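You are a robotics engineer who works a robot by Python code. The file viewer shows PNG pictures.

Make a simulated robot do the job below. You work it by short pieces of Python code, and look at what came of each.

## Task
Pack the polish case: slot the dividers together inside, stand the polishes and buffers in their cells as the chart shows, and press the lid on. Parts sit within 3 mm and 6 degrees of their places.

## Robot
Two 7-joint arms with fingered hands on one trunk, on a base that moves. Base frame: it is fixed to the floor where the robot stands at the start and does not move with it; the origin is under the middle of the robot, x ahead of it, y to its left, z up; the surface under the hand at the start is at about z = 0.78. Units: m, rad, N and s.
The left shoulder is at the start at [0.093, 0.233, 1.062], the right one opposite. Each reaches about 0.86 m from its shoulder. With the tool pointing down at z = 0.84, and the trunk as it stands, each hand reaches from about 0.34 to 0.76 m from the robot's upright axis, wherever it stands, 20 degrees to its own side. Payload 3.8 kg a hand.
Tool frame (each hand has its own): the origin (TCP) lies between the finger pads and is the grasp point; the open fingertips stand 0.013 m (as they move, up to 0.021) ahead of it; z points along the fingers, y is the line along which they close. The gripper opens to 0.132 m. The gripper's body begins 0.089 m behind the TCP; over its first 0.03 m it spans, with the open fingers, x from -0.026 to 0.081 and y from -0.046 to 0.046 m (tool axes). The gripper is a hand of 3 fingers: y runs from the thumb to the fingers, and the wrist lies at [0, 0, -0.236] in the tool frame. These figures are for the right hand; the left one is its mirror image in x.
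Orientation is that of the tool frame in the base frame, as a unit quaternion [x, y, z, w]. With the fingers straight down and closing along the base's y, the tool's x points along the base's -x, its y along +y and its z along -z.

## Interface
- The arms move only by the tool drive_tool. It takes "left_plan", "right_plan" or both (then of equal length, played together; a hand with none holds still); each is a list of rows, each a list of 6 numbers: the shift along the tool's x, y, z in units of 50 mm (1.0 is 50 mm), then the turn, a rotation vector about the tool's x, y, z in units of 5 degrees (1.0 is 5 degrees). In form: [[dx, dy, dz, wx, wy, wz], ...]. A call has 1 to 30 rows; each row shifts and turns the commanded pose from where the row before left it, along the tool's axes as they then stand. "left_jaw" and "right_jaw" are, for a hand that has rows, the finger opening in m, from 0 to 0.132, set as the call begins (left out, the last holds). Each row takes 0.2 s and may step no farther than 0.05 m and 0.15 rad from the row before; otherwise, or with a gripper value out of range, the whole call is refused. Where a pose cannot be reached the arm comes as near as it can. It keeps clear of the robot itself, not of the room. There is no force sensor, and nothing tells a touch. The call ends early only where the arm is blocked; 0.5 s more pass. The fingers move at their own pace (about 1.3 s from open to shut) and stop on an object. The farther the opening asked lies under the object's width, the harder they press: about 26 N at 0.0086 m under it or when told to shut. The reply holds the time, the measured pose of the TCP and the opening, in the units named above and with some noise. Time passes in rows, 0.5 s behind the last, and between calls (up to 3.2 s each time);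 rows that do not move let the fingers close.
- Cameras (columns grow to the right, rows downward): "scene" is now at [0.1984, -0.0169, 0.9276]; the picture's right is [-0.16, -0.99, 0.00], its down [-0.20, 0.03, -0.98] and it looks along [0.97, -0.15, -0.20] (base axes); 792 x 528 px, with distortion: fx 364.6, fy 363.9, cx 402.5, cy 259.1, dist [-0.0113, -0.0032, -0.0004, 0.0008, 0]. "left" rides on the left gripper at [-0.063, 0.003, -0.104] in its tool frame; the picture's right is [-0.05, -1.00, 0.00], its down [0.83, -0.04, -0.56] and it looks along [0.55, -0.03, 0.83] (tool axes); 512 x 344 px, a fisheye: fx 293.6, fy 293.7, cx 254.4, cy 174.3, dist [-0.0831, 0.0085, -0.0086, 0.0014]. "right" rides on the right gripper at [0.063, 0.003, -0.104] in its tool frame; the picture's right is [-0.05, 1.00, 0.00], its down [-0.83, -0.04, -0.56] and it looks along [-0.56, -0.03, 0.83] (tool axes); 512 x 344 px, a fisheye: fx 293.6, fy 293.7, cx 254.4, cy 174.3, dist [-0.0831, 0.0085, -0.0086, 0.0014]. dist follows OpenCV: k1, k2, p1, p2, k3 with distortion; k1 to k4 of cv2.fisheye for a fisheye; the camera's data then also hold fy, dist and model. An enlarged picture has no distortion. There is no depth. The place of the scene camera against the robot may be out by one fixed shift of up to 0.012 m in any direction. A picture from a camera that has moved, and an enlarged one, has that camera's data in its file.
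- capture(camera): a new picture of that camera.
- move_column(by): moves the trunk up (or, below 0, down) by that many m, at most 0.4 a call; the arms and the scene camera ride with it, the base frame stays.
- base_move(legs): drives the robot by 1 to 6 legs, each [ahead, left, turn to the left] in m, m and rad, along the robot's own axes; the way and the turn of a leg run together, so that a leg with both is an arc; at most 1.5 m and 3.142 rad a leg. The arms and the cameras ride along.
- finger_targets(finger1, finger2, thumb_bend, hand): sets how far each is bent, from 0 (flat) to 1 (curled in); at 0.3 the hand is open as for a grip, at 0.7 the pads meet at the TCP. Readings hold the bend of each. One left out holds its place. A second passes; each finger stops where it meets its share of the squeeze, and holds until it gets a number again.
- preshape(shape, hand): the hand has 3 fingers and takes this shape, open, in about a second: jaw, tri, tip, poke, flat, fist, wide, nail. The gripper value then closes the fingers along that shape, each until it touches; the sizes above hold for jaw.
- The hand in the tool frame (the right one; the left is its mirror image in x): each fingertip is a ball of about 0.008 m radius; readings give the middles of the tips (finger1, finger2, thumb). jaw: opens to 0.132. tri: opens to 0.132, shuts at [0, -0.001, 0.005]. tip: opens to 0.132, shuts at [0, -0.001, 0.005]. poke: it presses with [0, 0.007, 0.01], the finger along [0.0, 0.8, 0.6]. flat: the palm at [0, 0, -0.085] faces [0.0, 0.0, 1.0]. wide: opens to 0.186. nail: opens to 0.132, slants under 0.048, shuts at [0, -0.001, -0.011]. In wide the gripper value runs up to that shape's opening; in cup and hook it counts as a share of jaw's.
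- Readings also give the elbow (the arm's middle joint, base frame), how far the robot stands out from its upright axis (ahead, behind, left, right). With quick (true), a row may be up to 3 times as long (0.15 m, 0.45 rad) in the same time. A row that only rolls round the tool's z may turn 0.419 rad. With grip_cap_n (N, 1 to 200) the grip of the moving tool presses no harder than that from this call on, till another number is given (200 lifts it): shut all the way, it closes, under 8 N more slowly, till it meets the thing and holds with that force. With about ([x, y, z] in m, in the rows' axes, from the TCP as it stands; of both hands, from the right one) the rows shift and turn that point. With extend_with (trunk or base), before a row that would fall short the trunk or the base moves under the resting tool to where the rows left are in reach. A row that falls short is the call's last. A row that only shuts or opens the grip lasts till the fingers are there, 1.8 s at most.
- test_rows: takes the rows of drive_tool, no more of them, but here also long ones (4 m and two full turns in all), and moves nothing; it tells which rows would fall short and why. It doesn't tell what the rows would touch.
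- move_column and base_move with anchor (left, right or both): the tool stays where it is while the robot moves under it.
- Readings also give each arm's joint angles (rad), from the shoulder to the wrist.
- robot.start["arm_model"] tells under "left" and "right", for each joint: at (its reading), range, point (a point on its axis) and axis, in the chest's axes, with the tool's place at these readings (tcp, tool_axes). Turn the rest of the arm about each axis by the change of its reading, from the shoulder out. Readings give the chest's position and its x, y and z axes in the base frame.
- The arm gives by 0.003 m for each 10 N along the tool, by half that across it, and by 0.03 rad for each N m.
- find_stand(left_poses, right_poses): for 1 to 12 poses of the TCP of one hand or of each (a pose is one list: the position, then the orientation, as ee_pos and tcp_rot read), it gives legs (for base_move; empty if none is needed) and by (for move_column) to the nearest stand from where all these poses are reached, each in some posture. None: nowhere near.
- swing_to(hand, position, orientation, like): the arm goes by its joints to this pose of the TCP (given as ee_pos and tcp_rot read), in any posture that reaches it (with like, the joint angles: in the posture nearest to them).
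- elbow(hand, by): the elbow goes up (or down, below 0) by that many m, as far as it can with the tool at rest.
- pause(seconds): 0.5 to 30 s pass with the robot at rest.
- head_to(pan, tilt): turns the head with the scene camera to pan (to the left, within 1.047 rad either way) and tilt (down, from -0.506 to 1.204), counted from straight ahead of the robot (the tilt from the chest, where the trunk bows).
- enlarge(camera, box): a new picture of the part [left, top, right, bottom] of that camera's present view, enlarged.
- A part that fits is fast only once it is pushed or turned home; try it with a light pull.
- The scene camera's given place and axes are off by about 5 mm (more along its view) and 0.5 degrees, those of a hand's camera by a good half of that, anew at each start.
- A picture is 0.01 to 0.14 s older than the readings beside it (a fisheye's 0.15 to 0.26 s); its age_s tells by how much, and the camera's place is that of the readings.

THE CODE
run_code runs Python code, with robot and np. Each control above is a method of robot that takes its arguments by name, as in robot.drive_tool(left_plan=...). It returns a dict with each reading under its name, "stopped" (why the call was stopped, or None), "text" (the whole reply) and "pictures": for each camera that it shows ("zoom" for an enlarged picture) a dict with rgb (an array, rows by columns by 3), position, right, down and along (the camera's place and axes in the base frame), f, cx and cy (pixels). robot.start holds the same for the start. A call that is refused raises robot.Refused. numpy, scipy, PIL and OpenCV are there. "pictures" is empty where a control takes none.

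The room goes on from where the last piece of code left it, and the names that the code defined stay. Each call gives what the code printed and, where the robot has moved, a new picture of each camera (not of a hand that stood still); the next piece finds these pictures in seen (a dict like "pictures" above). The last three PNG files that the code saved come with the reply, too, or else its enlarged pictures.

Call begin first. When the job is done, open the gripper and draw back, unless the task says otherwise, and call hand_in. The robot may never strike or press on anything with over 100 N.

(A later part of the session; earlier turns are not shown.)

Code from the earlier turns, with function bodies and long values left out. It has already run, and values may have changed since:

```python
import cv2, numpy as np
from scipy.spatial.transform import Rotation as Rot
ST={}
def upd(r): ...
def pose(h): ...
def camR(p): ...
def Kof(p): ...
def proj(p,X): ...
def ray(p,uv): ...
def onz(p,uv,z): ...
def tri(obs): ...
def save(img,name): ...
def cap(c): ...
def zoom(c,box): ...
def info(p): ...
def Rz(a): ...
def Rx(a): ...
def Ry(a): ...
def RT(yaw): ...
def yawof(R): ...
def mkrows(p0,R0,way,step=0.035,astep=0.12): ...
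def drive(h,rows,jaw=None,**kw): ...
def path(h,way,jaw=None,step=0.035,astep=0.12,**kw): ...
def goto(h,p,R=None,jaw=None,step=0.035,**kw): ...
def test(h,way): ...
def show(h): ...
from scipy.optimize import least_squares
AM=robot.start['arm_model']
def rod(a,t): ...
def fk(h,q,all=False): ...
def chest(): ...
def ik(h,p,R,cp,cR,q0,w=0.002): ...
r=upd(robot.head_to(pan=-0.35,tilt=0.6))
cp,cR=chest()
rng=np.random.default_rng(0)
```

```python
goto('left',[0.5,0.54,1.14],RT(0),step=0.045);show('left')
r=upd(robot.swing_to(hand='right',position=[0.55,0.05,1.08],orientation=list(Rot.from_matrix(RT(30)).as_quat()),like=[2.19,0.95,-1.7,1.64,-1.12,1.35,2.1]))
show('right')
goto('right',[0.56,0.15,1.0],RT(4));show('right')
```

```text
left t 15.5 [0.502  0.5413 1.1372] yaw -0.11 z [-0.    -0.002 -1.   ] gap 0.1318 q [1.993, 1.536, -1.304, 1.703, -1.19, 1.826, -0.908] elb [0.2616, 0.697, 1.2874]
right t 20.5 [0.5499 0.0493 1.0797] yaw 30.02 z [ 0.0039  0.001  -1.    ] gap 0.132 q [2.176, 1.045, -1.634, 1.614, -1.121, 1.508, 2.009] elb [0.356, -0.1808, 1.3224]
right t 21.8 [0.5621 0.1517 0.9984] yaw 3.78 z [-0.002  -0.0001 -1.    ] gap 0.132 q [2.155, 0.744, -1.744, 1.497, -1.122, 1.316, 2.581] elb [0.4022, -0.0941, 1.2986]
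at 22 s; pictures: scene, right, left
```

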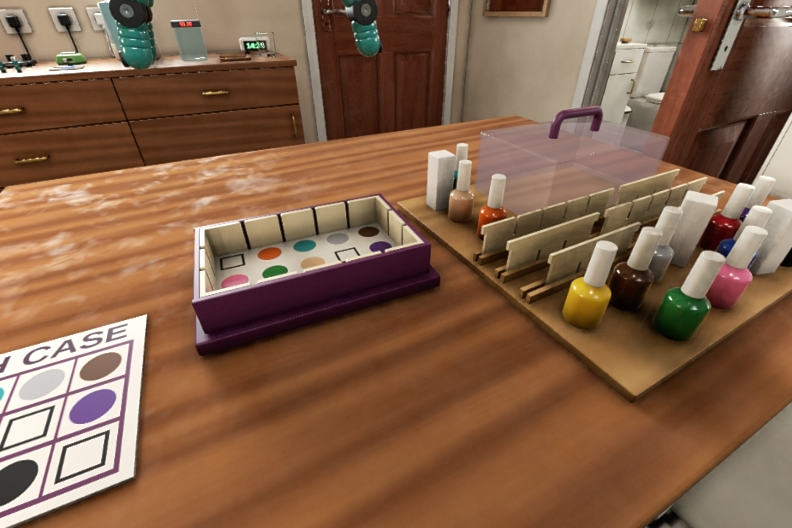

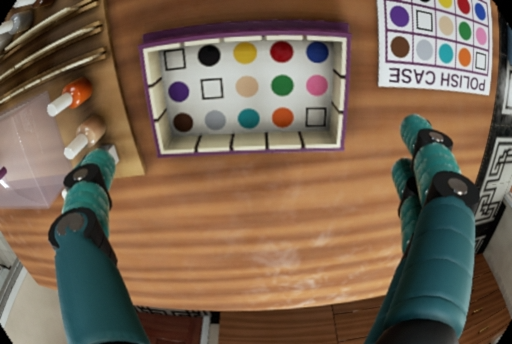

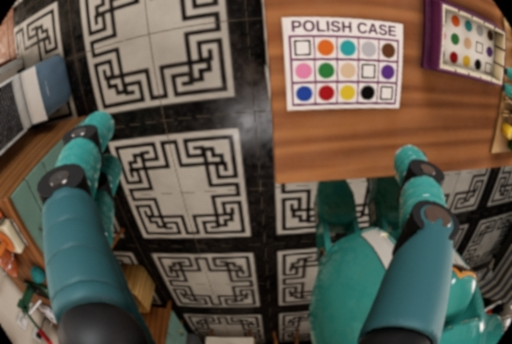

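```python
def wait(s=0.6): return upd(robot.pause(seconds=s))
def zoomat(c,X,margin=6,base=None):
    b=cap(c) if base is None else base
    uv=proj(b,X); H,W=b['rgb'].shape[:2]
    lo=uv.min(0)-margin;hi=uv.max(0)+margin
    box=[max(0,lo[0]),max(0,lo[1]),min(W,hi[0]),min(H,hi[1])]
    z=zoom(c,box); z['cam']=c
    return z
wait(1.0);show('right')
C1=zoom('right',[135,20,360,165]);info(C1)
for i in range(4):
    r=wait(0.5);print(r['right_ee_pos'],r['right_tcp_rot']); p=cap('right');print(p['position'],p['right'],p['along'])
print(onz(cap('right'),[[208,54],[317,52],[182,122],[283,117]],0.79))
```

```text
right t 22.8 [0.5621 0.1515 0.9988] yaw 4.13 z [-0.0041  0.0039 -1.    ] gap 0.132 q [2.155, 0.747, -1.742, 1.501, -1.124, 1.316, 2.58] elb [0.4016, -0.0921, 1.2984]
{'position': array([0.4992, 0.1495, 1.1035]), 'right': array([-0.0209,  0.9998,  0.0019]), 'down': array([0.833 , 0.0164, 0.5531]), 'along': array([ 0.5529,  0.0131, -0.8332]), 'f': 541.8, 'cx': 274.2, 'cy': 441.5, 'age_s': 0.207, 'rgb': (512, 512, 3)}
[0.5621, 0.1514, 0.9988] [-0.036, 0.999, 0.002, -0.002]
[0.4992 0.1495 1.1035] [-0.0209  0.9998  0.0018] [ 0.553   0.013  -0.8331]
[0.5621, 0.1515, 0.9988] [-0.036, 0.999, 0.002, -0.002]
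[0.4992 0.1496 1.1035] [-0.0209  0.9998  0.0018] [ 0.553   0.013  -0.8332]
[0.562, 0.1515, 0.9988] [-0.036, 0.999, 0.002, -0.002]
[0.4992 0.1496 1.1035] [-0.021   0.9998  0.0018] [ 0.5529  0.0131 -0.8332]
[0.562, 0.1515, 0.9988] [-0.036, 0.999, 0.002, -0.002]
[0.4992 0.1496 1.1035] [-0.021   0.9998  0.0018] [ 0.5529  0.0131 -0.8332]
[[0.5528 0.1013 0.79  ]
 [0.5468 0.2191 0.79  ]
 [0.6345 0.067  0.79  ]
 [0.6272 0.1859 0.79  ]]
at 25 s; pictures: scene, 035_zoom.png
```

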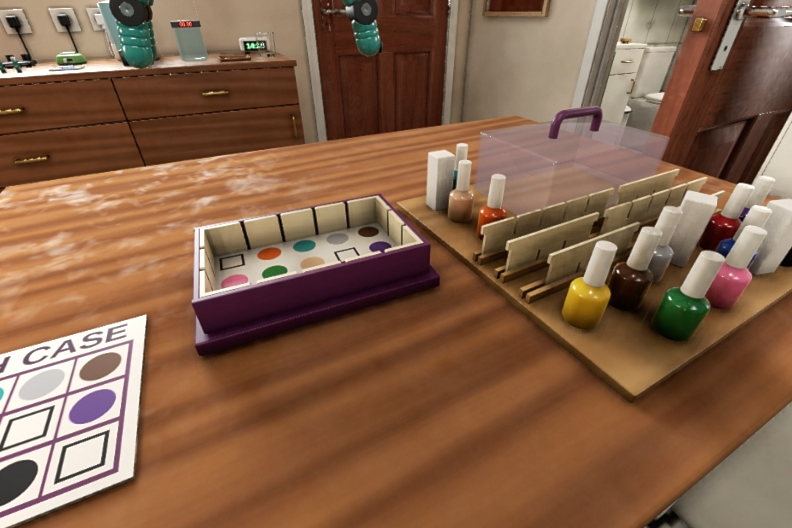

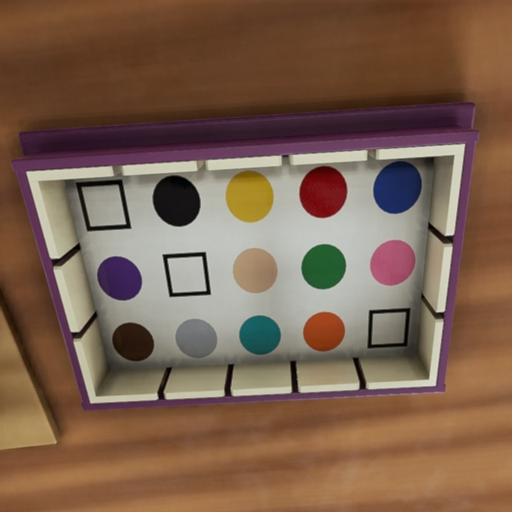

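```python
p,R=pose('right'); b=cap('right')
CAMP=R.T@(b['position']-p); CAMR=R.T@camR(b); print(CAMP,CAMR)
CC=np.array([0.59,0.144,0.79])
def casepts(c=CC):
    return [c+Rz(3)@[a*0.07,b*0.11,z] for a in(-1,1) for b in(-1,1) for z in (0,0.04)]
def viewpose(X,R,d,ang=12):
    # X on camera ray 'ang' degrees up from optical axis
    v=R@CAMR@np.array([0,-np.sin(np.radians(ang)),np.cos(np.radians(ang))])
    return np.array(X)-v*d-R@CAMP
CAL=[]
def rec(z):
    z['tcp']=pose('right'); z['q']=list(ST['right_joint angles']); return z
def shot(p,R,X):
    r=goto('right',p,R); 
    if r.get('stopped'): return None
    wait(0.8); z=rec(zoomat('right',X)); show('right'); return z
CAL.append(rec(C1))
for yaw,tx,ty,d in [(4,0,20,0.28),(4,0,-15,0.3),(45,0,0,0.3),(94,0,0,0.28),(94,20,0,0.3),(94,-20,0,0.3),(94,0,20,0.28),(140,0,0,0.3),(184,0,10,0.29),(184,0,22,0.34),(230,0,10,0.3),(270,0,10,0.29)]:
    R=RT(yaw)@Rx(tx)@Ry(ty); p=viewpose(CC,R,d)
    t=test('right',[(p,R)]); print(yaw,tx,ty,p,t[:60])
    if p[2]<0.935 or not t.startswith('every'): continue
    z=shot(p,R,casepts())
    if z: CAL.append(z)
def mosaic(ims,n,name,s=None):
    ims=[i if isinstance(i,np.ndarray) else i['rgb'] for i in ims]
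    if s: ims=[cv2.resize(i,None,fx=s,fy=s,interpolation=cv2.INTER_AREA) for i in ims]
    H=max(i.shape[0] for i in ims);W=max(i.shape[1] for i in ims)
    M=np.zeros((H*((len(ims)+n-1)//n),W*n,3),np.uint8)
    for k,i in enumerate(ims): M[(k//n)*H:(k//n)*H+i.shape[0],(k%n)*W:(k%n)*W+i.shape[1]]=i
    save(M,name)
mosaic(CAL,4,'cal.png',0.7)
```

```text
[ 0.0632  0.0031 -0.1044] [[-0.051  -0.8299 -0.5556]
 [ 0.9987 -0.0412 -0.0302]
 [ 0.0022 -0.5564  0.8309]]
4 0 20 [0.6047 0.1478 0.95  ] every row is in reach
right fingertips at the last pose, as 
right t 26.7 [0.6043 0.1468 0.9507] yaw 4.02 z [-0.34   -0.0295 -0.9399] gap 0.132 q [1.953, 0.377, -1.733, 0.653, -0.955, 1.721, 2.124] elb [0.4281, 0.0046, 1.2052]
4 0 -15 [0.4985 0.1408 0.9457] every row is in reach
right fingertips at the last pose, as 
right t 30.1 [0.4948 0.1406 0.9462] yaw 3.92 z [ 0.2554  0.0167 -0.9667] gap 0.132 q [2.677, 0.539, -2.45, 2.047, -1.155, 0.459, 2.974] elb [0.3284, -0.006, 1.4133]
45 0 0 [0.5537 0.1123 0.9641] every row is in reach
right fingertips at the last pose, as 
right t 33.4 [0.5568 0.1127 0.9629] yaw 44.92 z [ 0.004  0.006 -1.   ] gap 0.132 q [2.321, 0.761, -2.115, 1.614, -0.941, 1.03, 1.747] elb [0.3872, -0.0915, 1.3359]
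94 0 0 [0.59   0.1032 0.9455] every row is in reach
right fingertips at the last pose, as 
right t 36.2 [0.5903 0.1024 0.9472] yaw 94.13 z [-0.0014 -0.0015 -1.    ] gap 0.132 q [2.162, 0.759, -1.977, 1.463, -1.049, 1.138, 0.846] elb [0.4001, -0.0978, 1.295]
94 20 0 [0.5309 0.0916 0.9525] every row is in reach
right fingertips at the last pose, as 
right t 38.0 [0.5309 0.0916 0.9534] yaw 93.62 z [ 0.342   0.022  -0.9394] gap 0.132 q [2.4, 0.89, -2.187, 2.084, -1.625, 0.785, 1.546] elb [0.3592, -0.1276, 1.3627]
94 -20 0 [0.6497 0.1    0.9547] right hand would fall short: row 2 (row 2: the arm is stretc
94 0 20 [0.5862 0.1587 0.95  ] every row is in reach
right fingertips at the last pose, as 
right t 40.3 [0.5838 0.159  0.9486] yaw 93.94 z [ 0.0229 -0.342  -0.9394] gap 0.132 q [2.218, 0.368, -2.037, 1.196, -1.066, 1.395, 0.977] elb [0.4061, 0.0225, 1.2884]
140 0 0 [0.6248 0.1106 0.9641] every row is in reach
right fingertips at the last pose, as 
right t 43.1 [0.6261 0.1112 0.963 ] yaw 140.12 z [ 0.0056 -0.002  -1.    ] gap 0.132 q [2.068, 0.7, -1.827, 1.246, -1.105, 1.281, -0.033] elb [0.4138, -0.0886, 1.2686]
184 0 10 [0.6053 0.142  0.96  ] every row is in reach
right fingertips at the last pose, as 
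right t 45.8 [0.6053 0.1424 0.9609] yaw -175.96 z [ 0.169   0.0139 -0.9855] gap 0.132 q [2.117, 0.75, -1.806, 1.534, -1.318, 1.136, -0.501] elb [0.4063, -0.0995, 1.2819]
184 0 22 [0.5696 0.1385 1.0094] every row is in reach
right fingertips at the last pose, as 
right t 47.5 [0.569  0.1349 1.0101] yaw -175.91 z [ 0.3724  0.027  -0.9277] gap 0.132 q [2.271, 0.887, -1.852, 1.892, -1.539, 1.058, -0.183] elb [0.3744, -0.1282, 1.3347]
230 0 10 [0.6035 0.1551 0.9698] every row is in reach
right fingertips at the last pose, as 
right t 50.1 [0.6047 0.1584 0.9703] yaw -130.12 z [ 0.1152  0.1349 -0.9841] gap 0.132 q [2.04, 0.773, -1.702, 1.484, -1.253, 1.136, -1.384] elb [0.4077, -0.111, 1.2697]
270 0 10 [0.593  0.1591 0.96  ] every row is in reach
right fingertips at the last pose, as 
right t 52.6 [0.5916 0.1586 0.9608] yaw -89.90 z [-0.0043  0.1705 -0.9853] gap 0.132 q [1.957, 0.768, -1.602, 1.426, -1.197, 1.23, -2.152] elb [0.4154, -0.1162, 1.245]
at 53 s; pictures: scene, right, cal.png
```

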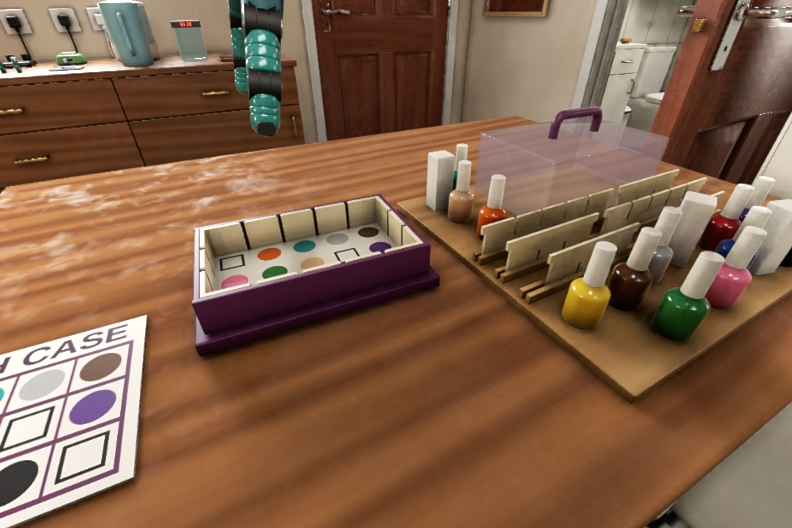

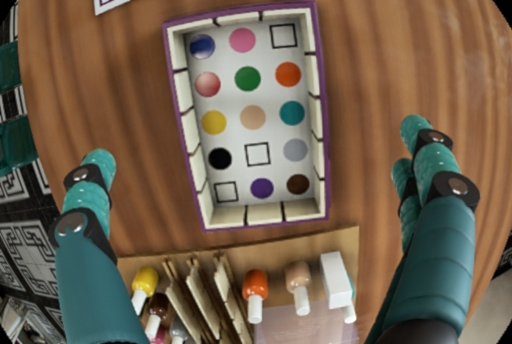

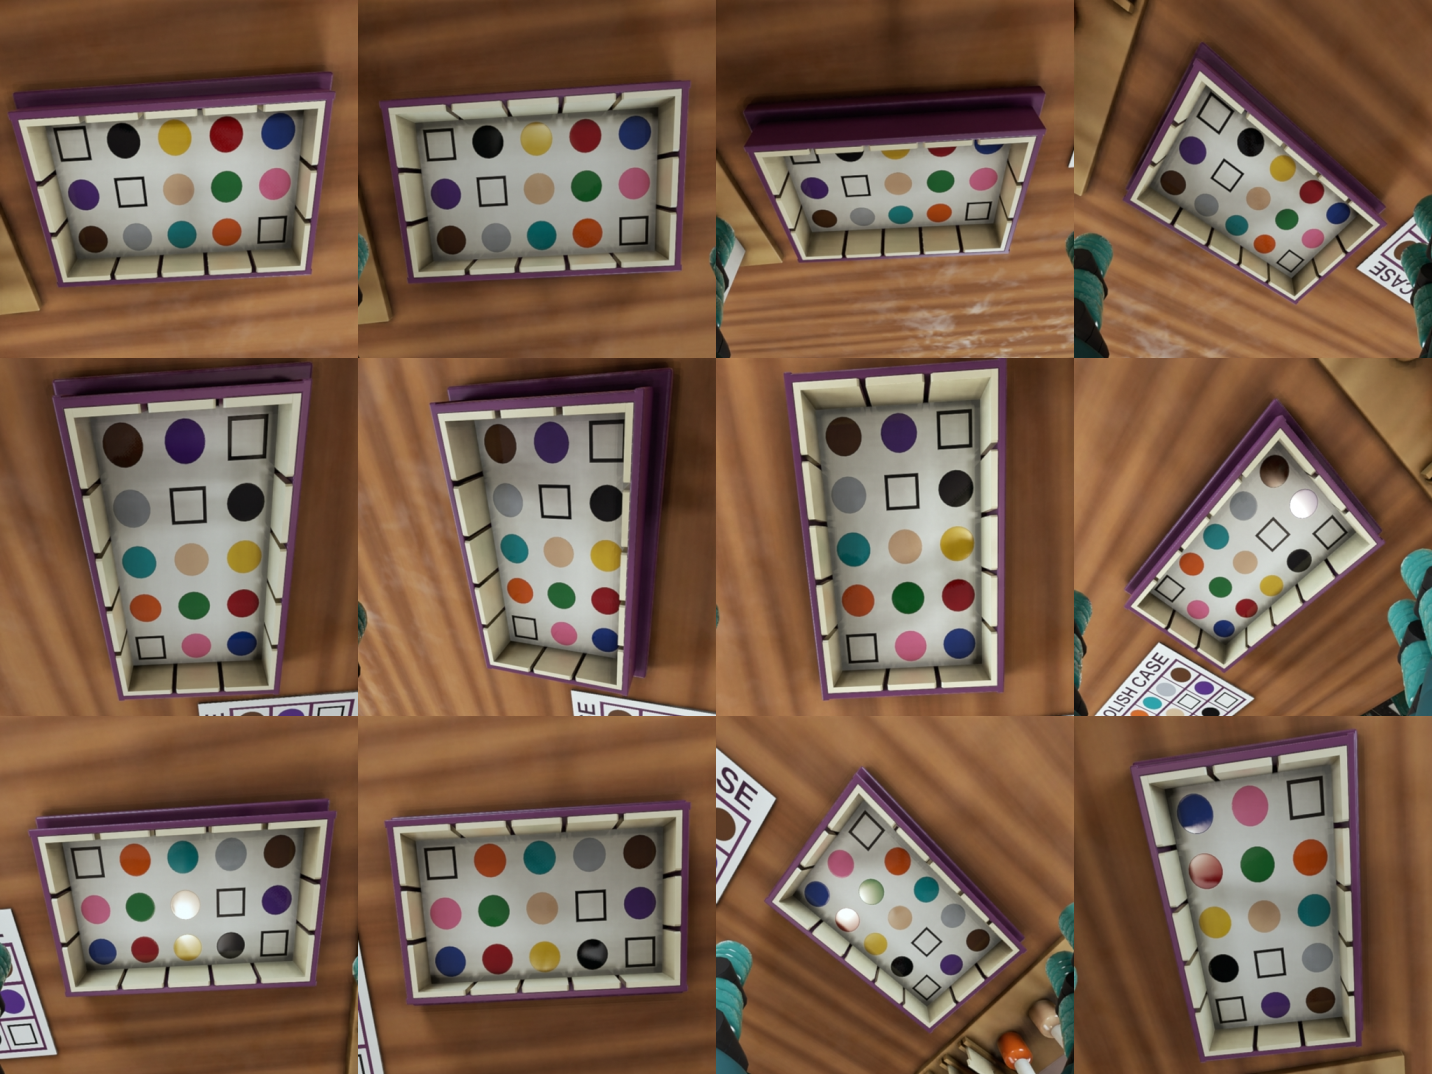

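```python
from scipy import ndimage as ndi
def sample(p,X):
    sh=X.shape[:-1]; uv=projf(p,X.reshape(-1,3)).astype(np.float32)
    im=p['rgb'].astype(np.float32)
    out=np.stack([ndi.map_coordinates(im[...,c],[uv[:,1],uv[:,0]],order=1,mode='constant') for c in range(3)],-1)
    return out.reshape(*sh,3)
def projf(p,X):
    if p.get('model'): return proj(p,X)
    X=np.atleast_2d(np.array(X,float)); c=(X-p['position'])@camR(p)
    return c[:,:2]/c[:,2:]*p['f']+[p['cx'],p['cy']]
def ortho(p,o,ex,ey,xr,yr,res=0.0002):
    xs=np.arange(xr[0],xr[1],res);ys=np.arange(yr[0],yr[1],res)
    X=np.array(o)+xs[None,:,None]*np.array(ex)+ys[:,None,None]*np.array(ey)
    return sample(p,X).clip(0,255).astype(np.uint8)
def fitdot(p,c,r0=0.012,rng_=0.005):
    c=np.array(c,float)
    for it,w in enumerate((rng_,0.002,0.0012)):
        th=np.linspace(0,2*np.pi,72,endpoint=False); rs=np.arange(r0-w,r0+w,0.00005)
        d=np.c_[np.cos(th),np.sin(th),0*th]
        S=sample(p,c+rs[None,:,None]*d[:,None,:])
        G=np.linalg.norm(ndi.gaussian_filter1d(S,5,axis=1,order=1,mode='nearest'),axis=2)
        k=G.argmax(1); E=(c+rs[k][:,None]*d)[:,:2]
        s=least_squares(lambda x:np.linalg.norm(E-x[:2],axis=1)-x[2],[c[0],c[1],r0],loss='cauchy',f_scale=0.0002,x_scale=0.001)
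        c[:2]=s.x[:2]
        if abs(s.x[2]-r0)<0.001: r0=s.x[2]
    return c,s.x[2],np.mean(np.abs(s.fun)<0.00025)
DOTS=[(i,j) for i in(-1,0,1) for j in range(-2,3) if (i,j) not in[(-1,-2),(0,-1),(1,2)]]
def cellpos(x,i,j): return np.array(x[:3])+Rz(x[3])@[i*x[4],j*x[5],0]
cx0=[0.59,0.144,0.79,3,0.0393,0.0393]
OBS=[]
for k,z in enumerate(CAL):
    o=[]
    for (i,j) in DOTS:
        c,r_,f=fitdot(z,cellpos(cx0,i,j))
        if f>0.85: OBS.append((k,i,j,projf(z,c)[0],r_)); o.append(c-cellpos(cx0,i,j))
    print(k,len(o),np.mean(o,0)*1000 if o else '')
print(np.median([o[4] for o in OBS]))
def corr(z,x):
    z2=dict(z);R=camR(z);R2=R@Rot.from_rotvec(x[3:6]).as_matrix()
    z2['position']=z['position']+R@x[:3];z2['right'],z2['down'],z2['along']=R2.T
    if len(x)>6: z2['f']=z['f']*(1+x[6])
    return z2
def res(x):
    zs=[corr(z,x[6:]) for z in CAL]
    return np.concatenate([(projf(zs[k],cellpos(x,i,j))[0]-uv) for k,i,j,uv,_ in OBS])
s=least_squares(res,cx0+[0]*6,x_scale=[.001]*3+[1]+[.001]*8,loss='soft_l1')
print(s.x,np.sqrt(np.mean(s.fun**2)))
e=s.fun.reshape(-1,2);ks=np.array([o[0] for o in OBS])
for k in range(len(CAL)): print(k,e[ks==k].mean(0),e[ks==k].std(0))
print(np.sqrt(np.diag(np.linalg.inv(s.jac.T@s.jac))))
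```

```text
0 12 [-0.3388 -3.2179  0.    ]
1 12 [-1.3758 -2.2518  0.    ]
2 8 [ 2.0895 -0.6258  0.    ]
3 12 [0.8062 0.2772 0.    ]
4 12 [-2.2301  0.5411  0.    ]
5 9 [-1.3269  0.2404  0.    ]
6 12 [-2.64   -1.1097  0.    ]
7 12 [-4.5163  1.6973  0.    ]
8 10 [-5.1032 -1.3979  0.    ]
9 12 [-2.469  -1.1224  0.    ]
10 7 [-4.0128 -3.0099  0.    ]
11 10 [-2.7045 -4.336   0.    ]
0.01273502699670473
[ 0.5874  0.1419  0.7949  4.3113  0.039   0.039  -0.0027 -0.0045 -0.0041 -0.0145  0.01    0.0036] 0.9853781688161467
0 [ 0.5834 -0.0274] [0.3243 0.2738]
1 [-0.3616  0.0867] [0.1866 0.1458]
2 [-2.1945  0.1437] [0.2686 0.256 ]
3 [ 0.0773 -1.6265] [0.4108 0.1668]
4 [0.4372 0.8524] [0.2932 0.5549]
5 [-1.5868  1.4395] [0.3247 0.3714]
6 [-0.5538  0.404 ] [0.2447 0.4151]
7 [ 1.6592 -1.4158] [0.5405 0.2136]
8 [ 0.6645 -0.643 ] [0.5014 0.1934]
9 [0.0491 0.8912] [0.2567 0.1446]
10 [ 0.4384 -0.6687] [0.1621 0.0869]
11 [-0.3664 -0.7782] [0.2489 0.4932]
[0.0001 0.0001 0.0004 0.4252 0.0003 0.0003 0.0009 0.0009 0.0021 0.0035 0.004  0.0066]
at 53 s; pictures: none, as the robot has not moved
```

```python
def corrq(z,dq):
    p0,R0=fk('right',z['q']);p1,R1=fk('right',np.array(z['q'])+dq)
    Rc=camR(z);Rt=Rc@CAMR.T;pt=z['position']-Rt@CAMP
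    Rt2=Rt@R0.T@R1;pt2=pt+Rt@R0.T@(p1-p0)
    z2=dict(z);z2['position']=pt2+Rt2@CAMP;z2['right'],z2['down'],z2['along']=(Rt2@CAMR).T
    return z2
def res2(x,useq,usef):
    zs=[corr(corrq(z,x[13:20]*useq),np.r_[x[6:12],x[12]*usef]) for z in CAL]
    return np.r_[np.concatenate([(projf(zs[k],cellpos(x,i,j))[0]-uv) for k,i,j,uv,_ in OBS]),x[12]/0.01,x[13:20]/0.01,x[6:9]/0.004,x[9:12]/0.007]
for useq,usef in[(0,1),(1,0),(1,1)]:
    s=least_squares(res2,cx0+[0]*14,args=(useq,usef),x_scale=[.001]*3+[1]+[.001]*16)
    e=s.fun[:2*len(OBS)].reshape(-1,2)
    print(useq,usef,s.x,np.sqrt(np.mean(e**2)))
    print(np.array([e[ks==k].mean(0) for k in range(len(CAL))]).T.round(1))
# per view free fit
for k,z in enumerate(CAL):
    O=[o for o in OBS if o[0]==k]
    f=lambda y:np.concatenate([projf(corr(z,y),cellpos([0.5874,0.1419,0.7949,4.31,.039,.039],i,j))[0]-uv for _,i,j,uv,_ in O])
    t=least_squares(f,np.zeros(6),x_scale=.001);print(k,t.x*1000,np.sqrt(np.mean(t.fun**2)).round(2))
```

```text
0 1 [ 0.5875  0.142   0.7948  4.3085  0.0388  0.0389 -0.0019 -0.0037 -0.0028 -0.0111  0.0072  0.0028 -0.0008  0.      0.      0.      0.      0.
  0.      0.    ] 0.9811630163487141
[[ 0.9 -0.3 -2.   0.2  0.3 -1.5 -0.7  1.6  0.6  0.2  0.5 -0.3]
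 [ 0.   0.1  0.1 -1.6  0.8  1.6  0.5 -1.4 -0.8  1.1 -0.7 -0.9]]
1 0 [ 0.5877  0.143   0.795   4.4795  0.0393  0.0393 -0.0022 -0.0024 -0.0067 -0.0104  0.0077  0.0065 -0.      0.0012 -0.006  -0.0004 -0.0001 -0.0047
 -0.0002  0.0013] 0.8998202190123128
[[ 0.6 -0.3 -1.   0.6 -0.  -2.  -0.3  1.2  0.7  0.2  0.5 -0.5]
 [-0.3  0.2 -0.1 -1.2  1.1  1.   0.3 -1.4 -0.9  1.4 -0.8 -0.5]]
1 1 [ 0.5878  0.143   0.795   4.4819  0.0393  0.0393 -0.0022 -0.0025 -0.0059 -0.0112  0.0078  0.0065 -0.0041  0.0012 -0.0062 -0.0004 -0.0001 -0.0048
 -0.0003  0.0013] 0.898709949183431
[[ 0.6 -0.3 -1.   0.6 -0.  -2.  -0.3  1.2  0.7  0.2  0.5 -0.5]
 [-0.2  0.2 -0.1 -1.2  1.   1.   0.3 -1.4 -0.9  1.4 -0.8 -0.5]]
0 [ 0.7135  0.25   -3.0585  0.5164  0.5639  1.9107] 0.02
1 [ 0.0142 -0.0642 -2.9322  1.7042  0.0216  0.3596] 0.03
2 [-1.1765  0.2616 -4.3275  0.3451  0.8974 -0.288 ] 0.02
3 [ 0.2147 -1.1467 -4.9211 -0.2692  0.9574  0.6818] 0.03
4 [ 0.201  -0.021  -3.6654 -0.4583  0.9998  0.3845] 0.02
5 [-0.2058  1.1366 -4.2134  0.5463 -0.1301 -1.0718] 0.02
6 [-0.1079  0.3217 -2.6046  2.2203  0.1824  0.5897] 0.03
7 [ 1.2638 -0.2895 -4.7045  1.8894  0.8651  0.4713] 0.07
8 [ 1.1975 -0.1311 -4.5976  1.1043 -1.6539 -0.1811] 0.09
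9 [ 0.4435  2.2881 -3.7813  3.6011  1.0918  1.0559] 0.04
10 [ 0.0273 -0.9084 -4.4785 -1.527   1.855   2.3142] 0.03
11 [ 0.1568 -0.5822 -2.8812  0.551  -0.2572  0.4053] 0.02
at 53 s; pictures: none, as the robot has not moved
```

```python
PITCH=0.039
def pnp(z,O,case):
    f=lambda y:np.concatenate([projf(corr(z,y),cellpos(case,i,j))[0]-uv for i,j,uv in O])
    t=least_squares(f,np.zeros(6),x_scale=.001,loss='soft_l1',f_scale=0.1);return corr(z,t.x),t.x,np.sqrt(np.mean(t.fun**2))
case0=[0,0,0,0,PITCH,PITCH]; cx1=[0.5874,0.1419,0.7949,4.31,.039,.039]
PN=[pnp(z,[(o[1],o[2],o[3]) for o in OBS if o[0]==k],cx1)[0] for k,z in enumerate(CAL)]
def r3(x,sc):
    out=[];Rc=Rot.from_rotvec(x[3:6]).as_matrix()
    for z,zp in zip(CAL,PN):
        P=x[:3]+Rc@Rz(-cx1[3])@(zp['position']-cx1[:3])*(1+x[12]*sc);R=Rc@Rz(-cx1[3])@camR(zp)
        zc=corr(z,x[6:12]); out+=[(P-zc['position'])/0.0007,Rot.from_matrix(R@camR(zc).T).as_rotvec()/0.001]
    return np.r_[np.concatenate(out),x[12]/0.05,x[6:9]/0.003]
for sc in(0,1):
    s=least_squares(r3,[.5874,.1419,.795,0,0,.075]+[0]*7,args=(sc,),x_scale=.001)
    print(s.x*1000,np.degrees(s.x[5]));print(np.sqrt(np.diag(np.linalg.inv(s.jac.T@s.jac)))*1000)
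    print((s.fun[:72].reshape(12,6)*[.7,.7,.7,1,1,1]).round(2))
```

```text
[587.3631 142.1428 795.7317   0.2797   0.3469  74.94     0.2011   0.4917  -4.5263   0.7929   0.4164   0.8774   0.    ] 4.2937442751902415
[ 0.2355  0.2246  1.0102  0.314   0.2957  1.4039  0.2328  0.4936  0.9062  0.2968  0.6916  1.2668 50.    ]
[[ 0.68  0.71 -0.49  0.96  0.09 -1.06]
 [-0.07 -0.04 -0.83 -0.31  1.36  0.1 ]
 [ 0.06 -1.14  0.57 -0.28 -0.14  0.84]
 [-1.15 -0.83  0.26  1.14 -0.21  0.15]
 [ 0.02  0.22 -0.2   1.51  0.59  0.45]
 [ 0.36  0.91  1.07  0.07 -1.22  1.01]
 [ 0.39  0.46 -1.07 -1.13  0.04 -0.07]
 [-0.04 -1.12  0.45 -0.64 -0.    0.36]
 [ 0.67 -0.76  0.64  2.36  0.07 -0.13]
 [-1.76 -0.09  0.47 -0.47 -2.29 -0.37]
 [ 0.79  1.19  0.23 -2.7   0.48 -1.02]
 [ 0.04  0.49 -1.09  0.06  1.2  -0.12]]
[587.3841 142.171  796.1506   0.2817   0.3579  74.9442   0.1656  -0.276   -0.4085   0.7927   0.4203   0.8751 -15.4936] 4.293988997674063
[0.2353 0.2246 1.0288 0.3141 0.2958 1.4071 0.2327 0.609  2.1167 0.2968 0.6929 1.2695 7.1976]
[[ 0.45  0.61 -1.04  0.96  0.11 -1.06]
 [-0.17 -0.   -0.54 -0.32  1.37  0.1 ]
 [ 0.32 -1.12  0.6  -0.28 -0.13  0.84]
 [-1.15 -0.76  0.27  1.14 -0.2   0.15]
 [-0.01  0.22  0.07  1.51  0.6   0.45]
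 [ 0.51  1.02  1.08  0.08 -1.21  1.01]
 [ 0.4   0.35 -0.74 -1.13  0.04 -0.07]
 [-0.18 -1.07  0.45 -0.64  0.01  0.36]
 [ 0.69 -0.78  0.77  2.36  0.08 -0.13]
 [-1.67 -0.05 -0.18 -0.47 -2.27 -0.37]
 [ 0.75  1.1   0.22 -2.7   0.49 -1.02]
 [ 0.07  0.49 -0.95  0.07  1.22 -0.12]]
at 53 s; pictures: none, as the robot has not moved
```

```python
CR=Rz(cx1[3]);C0=np.array(cx1[:3])
def cw(a,b,c): return C0+CR@[a,b,c]
for h in np.arange(0.024,0.036,0.001):
    O=np.array([ortho(z,cw(0,0,h),CR[:,1],CR[:,0],(-.104,.104),(0.06,0.066),0.0003).astype(float) for z in PN])
    print(round(h,4),round(np.mean(np.abs(O-np.median(O,0))),2),end='; ')
```

```text
0.024 36.78; 0.025 36.71; 0.026 36.05; 0.027 34.9; 0.028 33.45; 0.029 31.14; 0.03 28.32; 0.031 24.66; 0.032 20.17; 0.033 16.08; 0.034 12.68; 0.035 11.3;
at 53 s; pictures: none, as the robot has not moved
```

```python
for h in np.arange(0.034,0.0375,0.0005):
    O=np.array([ortho(z,cw(0,0,h),CR[:,1],CR[:,0],(-.104,.104),(0.06,0.066),0.0003).astype(float) for z in PN])
    print(round(h,4),round(np.mean(np.abs(O-np.median(O,0))),2),end='; ')
def grid(img,xr,yr,res,step=0.01,col=(0,255,255)):
    img=np.ascontiguousarray(img).copy()
    for x in np.arange(np.ceil(xr[0]/step)*step,xr[1],step):
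        u=int(round((x-xr[0])/res));cv2.line(img,(u,0),(u,8),col,1);cv2.putText(img,'%d'%round(x*1000),(u-10,20),0,0.35,col,1)
    for y in np.arange(np.ceil(yr[0]/step)*step,yr[1],step):
        v=int(round((y-yr[0])/res));cv2.line(img,(0,v),(8,v),col,1);cv2.putText(img,'%d'%round(y*1000),(10,v+4),0,0.35,col,1)
    return img
xr=(-.115,.115);yr=(-.075,.075)
O=np.array([ortho(z,cw(0,0,0.035),CR[:,1],CR[:,0],xr,yr,0.0002) for z in PN])
save(grid(np.median(O,0).astype(np.uint8),xr,yr,0.0002),'top.png')
goto('right',[0.585,0.15,0.93],RT(184)@Ry(0));wait()
save(zoomat('right',[cw(-.07,-.03,0),cw(-.07,.03,0.04),cw(-.05,-.03,0)])['rgb'],'wall.png')
```

```text
0.034 12.68; 0.0345 11.6; 0.035 11.3; 0.0355 12.32; 0.036 14.05; 0.0365 15.76; 0.037 17.02;
at 56 s; pictures: scene, right, top.png, wall.png
```

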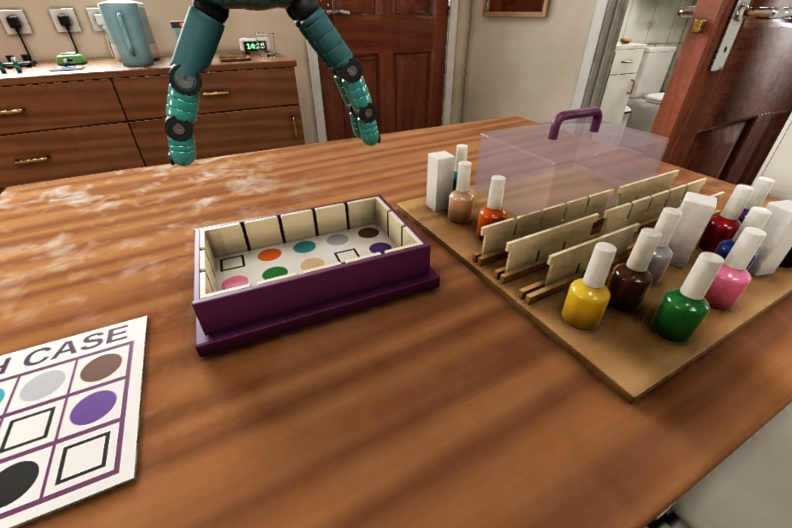

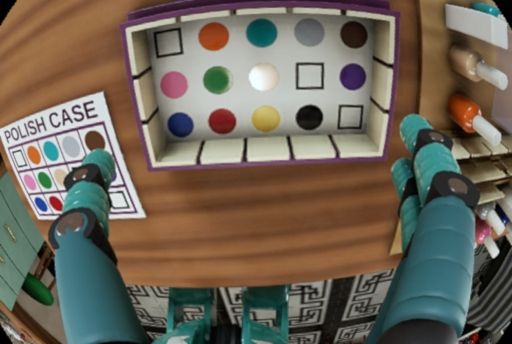

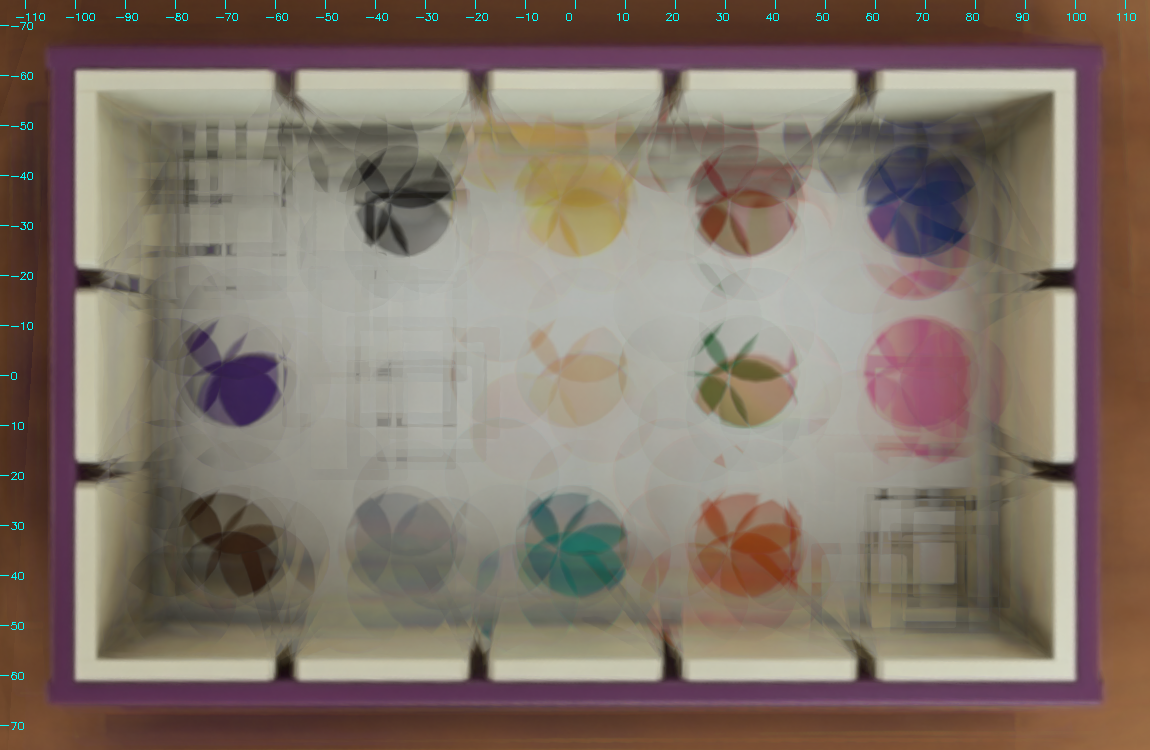

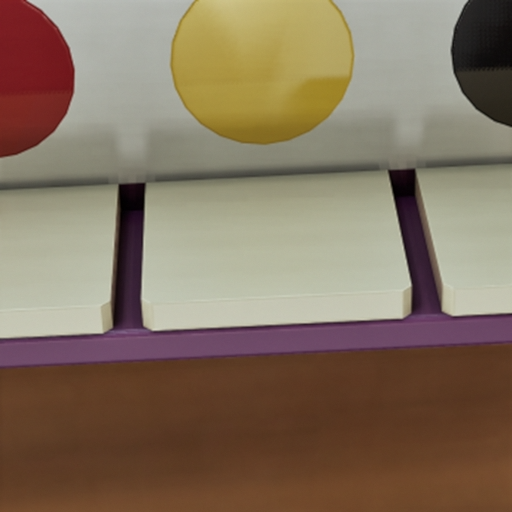

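```python
TR=Rz(8.4)
def box3(c,dx,dy,dz,R=TR): return [np.array(c)+R@[a*dx,b*dy,z*dz] for a in(-1,1) for b in(-1,1) for z in(-1,1)]
goto('right',[0.585,0.13,0.99],RT(184))
RK=[]
for X,yaw,ty,d in[([0.52,-0.115,0.815],188,5,0.28),([0.52,-0.115,0.815],98,10,0.28),([0.54,-0.27,0.815],98,10,0.28),([0.54,-0.27,0.815],8,0,0.28),([0.52,-0.115,0.815],8,-5,0.28)]:
    R=RT(yaw)@Ry(ty);p=viewpose(X,R,d); t=test('right',[(p,R)]);print(p,t[:200])
    if p[2]<0.955 or not t.startswith('every'): continue
    z=shot(p,R,box3(X,0.045,0.1,0.02)); RK.append(z)
mosaic(RK[:4],2,'rk.png');mosaic(RK[4:],1,'rk2.png')
```

```text
[ 0.5471 -0.114   0.9735] every row is in reach
right fingertips at the last pose, as now bent (base frame): [[0.569, -0.186, 0.968], [0.546, -0.189, 0.966], [0.537, -0.04, 0.968]]
right t 59.7 [ 0.5481 -0.1132  0.9728] yaw -172.31 z [ 0.0795  0.0093 -0.9968] gap 0.132 q [2.114, 1.405, -1.944, 1.805, -1.283, 1.183, -1.004] elb [0.2912, -0.272, 1.2902]
[ 0.519  -0.1283  0.9752] every row is in reach
right fingertips at the last pose, as now bent (base frame): [[0.447, -0.153, 0.971], [0.443, -0.129, 0.967], [0.592, -0.12, 0.971]]
right t 63.6 [ 0.5184 -0.1297  0.9752] yaw 98.25 z [ 0.0305 -0.1688 -0.9852] gap 0.132 q [2.187, 1.368, -2.046, 1.887, -1.368, 1.281, 0.674] elb [0.2918, -0.2639, 1.309]
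[ 0.539  -0.2833  0.9752] every row is in reach
right fingertips at the last pose, as now bent (base frame): [[0.467, -0.306, 0.972], [0.464, -0.283, 0.968], [0.613, -0.274, 0.971]]
right t 66.0 [ 0.5378 -0.2847  0.9701] yaw 97.75 z [ 0.0273 -0.1747 -0.9842] gap 0.132 q [2.072, 1.538, -2.061, 1.588, -1.377, 1.279, 0.222] elb [0.2527, -0.303, 1.2857]
[ 0.4993 -0.2729  0.9705] every row is in reach
right fingertips at the last pose, as now bent (base frame): [[0.478, -0.2, 0.97], [0.501, -0.196, 0.97], [0.51, -0.346, 0.971]]
right t 70.1 [ 0.5    -0.271   0.9737] yaw 7.91 z [-0.0041  0.0017 -1.    ] gap 0.132 q [2.063, 1.653, -2.044, 1.646, -1.232, 1.29, 1.696] elb [0.2153, -0.3175, 1.2875]
[ 0.4661 -0.1197  0.9664] every row is in reach
right fingertips at the last pose, as now bent (base frame): [[0.443, -0.049, 0.962], [0.467, -0.045, 0.964], [0.476, -0.194, 0.964]]
right t 72.4 [ 0.4657 -0.1206  0.9699] yaw 8.28 z [ 0.085   0.0162 -0.9962] gap 0.132 q [2.122, 1.62, -1.95, 2.129, -1.396, 1.189, 2.264] elb [0.2298, -0.3131, 1.2893]
at 72 s; pictures: scene, right, rk.png, rk2.png
```

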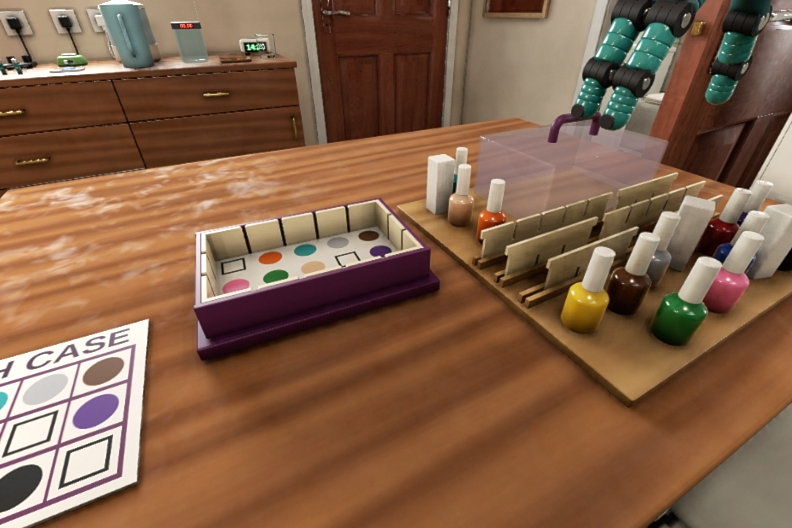

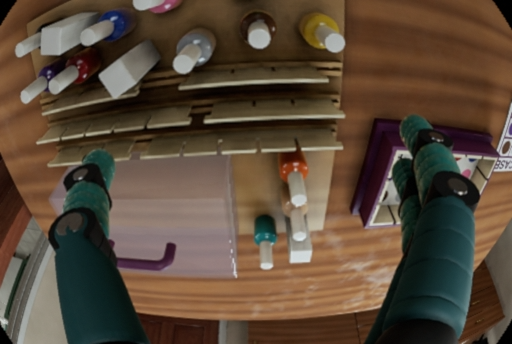

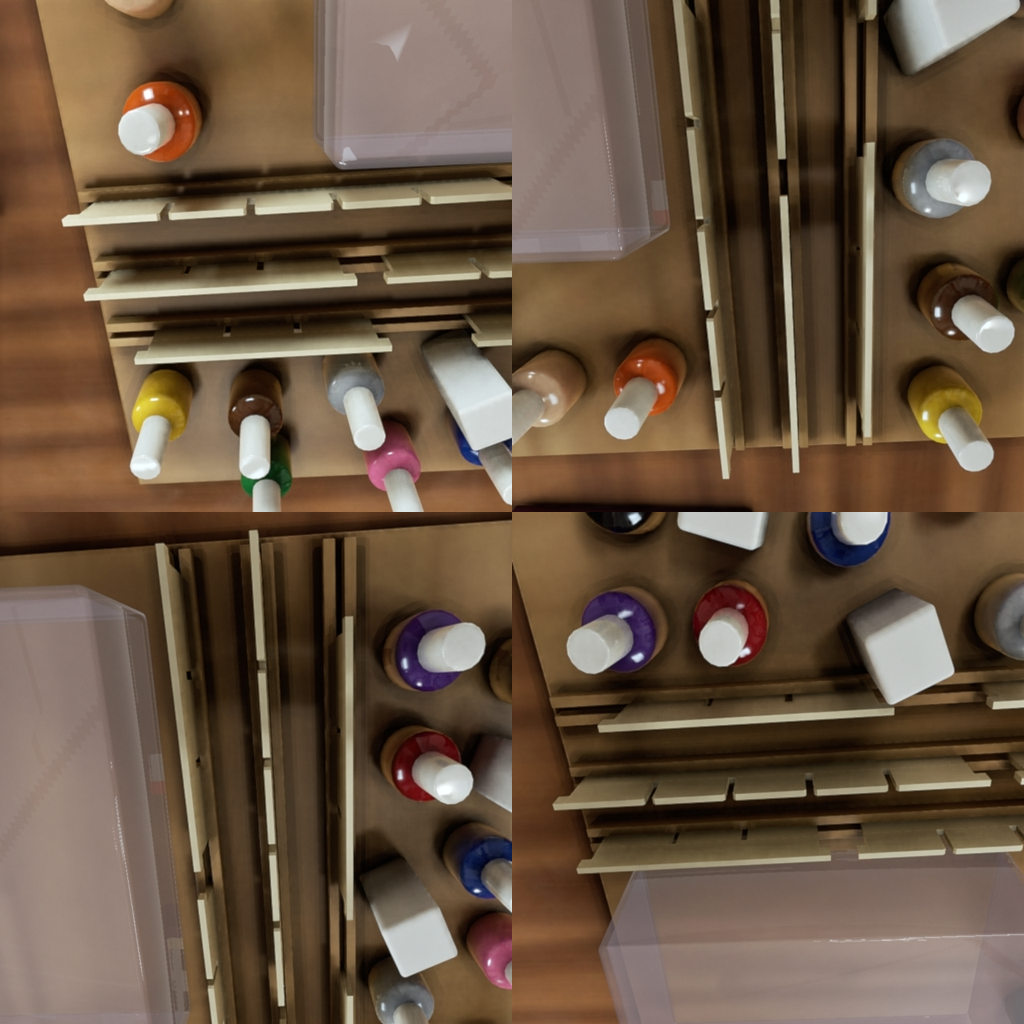

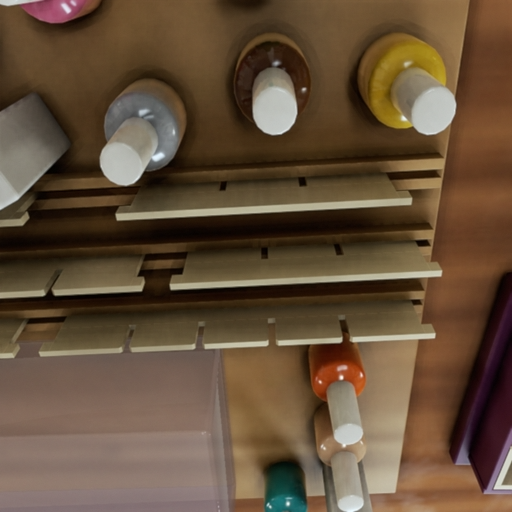

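```python
def T3(*a): return tri([(RK[k],(u,v)) for k,u,v in a])
DV={'LA':(T3((0,62,222),(1,214,477),(4,435,336)),T3((4,40,353),(3,347,342),(2,202,381))),
'S2':(T3((0,84,297),(1,284,472),(4,441,273)),T3((0,357,282),(1,272,197),(4,170,286))),
'S1':(T3((0,134,361),(4,411,201)),T3((0,392,347),(1,357,142),(4,117,217))),
'LB':(T3((0,384,279),(1,271,159),(3,478,270)),T3((2,253,18),(3,42,294))),
'S3':(T3((3,381,200),(2,351,408)),T3((2,348,105),(3,87,217))),
'S4':(T3((3,318,346),(2,198,358)),T3((2,160,32),(3,66,359)))}
for k,(a,b) in DV.items():
    d=a[0]-b[0];print(k,a,b,'len %.1f'%(1000*np.linalg.norm(d)),'yaw %.2f'%np.degrees(np.arctan2(-d[0],d[1])),(a[0]+b[0])/2)
print(ST['chest position'],ST['trunk travel left (down, up)'])
path('right',[([0.5,0.05,0.99],RT(4)),([0.56,0.17,0.99],RT(4))],jaw=0.016);show('right')
upd(robot.head_to(pan=-0.1,tilt=0.1))
HS=[]
for sh in['jaw','tip','tri','nail']:
    upd(robot.preshape(shape=sh,hand='right')); drive('right',[[0]*6]*6,jaw=0.016)
    print(sh,ST['right_finger_gap'],ST['right_fingertips'],ST['right_bend'])
    p,R=pose('right');z=zoomat('scene',[p+R@[0,a*0.07,b] for a in(-1,1) for b in(-0.14,0.025)]);HS.append(z)
    im=ortho(z,p,-R[:,1],R[:,2],(-.07,.07),(-.13,.025),0.0003);z['o']=grid(im,(-.07,.07),(-.13,.025),0.0003)
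mosaic([z['o'] for z in HS],2,'hand.png')
```

```text
LA (array([ 0.5389, -0.025 ,  0.837 ]), [0.1, 0.1, 0.0]) (array([ 0.5686, -0.2278,  0.834 ]), [0.6, 1.8, 1.7]) len 205.0 yaw 8.32 [ 0.5538 -0.1264  0.8355]
S2 (array([ 0.5045, -0.0319,  0.8368]), [0.3, 0.6, 0.4]) (array([ 0.5225, -0.1585,  0.8365]), [0.1, 0.6, 0.6]) len 127.9 yaw 8.11 [ 0.5135 -0.0952  0.8366]
S1 (array([ 0.4724, -0.0547,  0.8361]), [0.2, 0.2]) (array([ 0.491 , -0.1814,  0.8358]), [0.2, 0.4, 0.3]) len 128.1 yaw 8.34 [ 0.4817 -0.1181  0.836 ]
LB (array([ 0.5247, -0.1716,  0.8351]), [0.5, 0.5, 0.5]) (array([ 0.5547, -0.375 ,  0.8348]), [0.0, 0.0]) len 205.6 yaw 8.40 [ 0.5397 -0.2733  0.8349]
S3 (array([ 0.4969, -0.2234,  0.8373]), [0.2, 0.2]) (array([ 0.5159, -0.3498,  0.8354]), [0.1, 0.1]) len 127.8 yaw 8.51 [ 0.5064 -0.2866  0.8363]
S4 (array([ 0.5706, -0.2411,  0.8362]), [0.5, 0.5]) (array([ 0.5887, -0.3672,  0.837 ]), [0.2, 0.2]) len 127.4 yaw 8.17 [ 0.5796 -0.3042  0.8366]
[0.0626, 0.2007, 1.1622] [-0.455, 0.027]
right t 74.9 [0.5586 0.1709 0.9855] yaw 4.01 z [ 0.0001 -0.004  -1.    ] gap 0.0162 q [2.161, 0.672, -1.798, 1.473, -1.098, 1.262, 2.597] elb [0.4034, -0.0722, 1.2997]
jaw 0.0155 [[0.0118, 0.0166, 0.0058], [-0.0115, 0.0163, 0.0054], [0.0, -0.0166, 0.0043]] [0.65, 0.65, 0.65]
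tip 0.0149 [[0.0122, 0.0159, 0.0058], [-0.0122, 0.0163, 0.006], [0.0001, -0.017, 0.0044]] [0.65, 0.65, 0.66]
tri 0.0155 [[0.012, 0.0158, 0.0053], [-0.0122, 0.016, 0.0047], [-0.0005, -0.0189, 0.0035]] [0.65, 0.65, 0.65]
nail 0.0152 [[0.0124, 0.0158, -0.012], [-0.0124, 0.016, -0.0119], [0.0, -0.0167, -0.0123]] [0.71, 0.71, 0.55]
at 93 s; pictures: scene, right, hand.png
```

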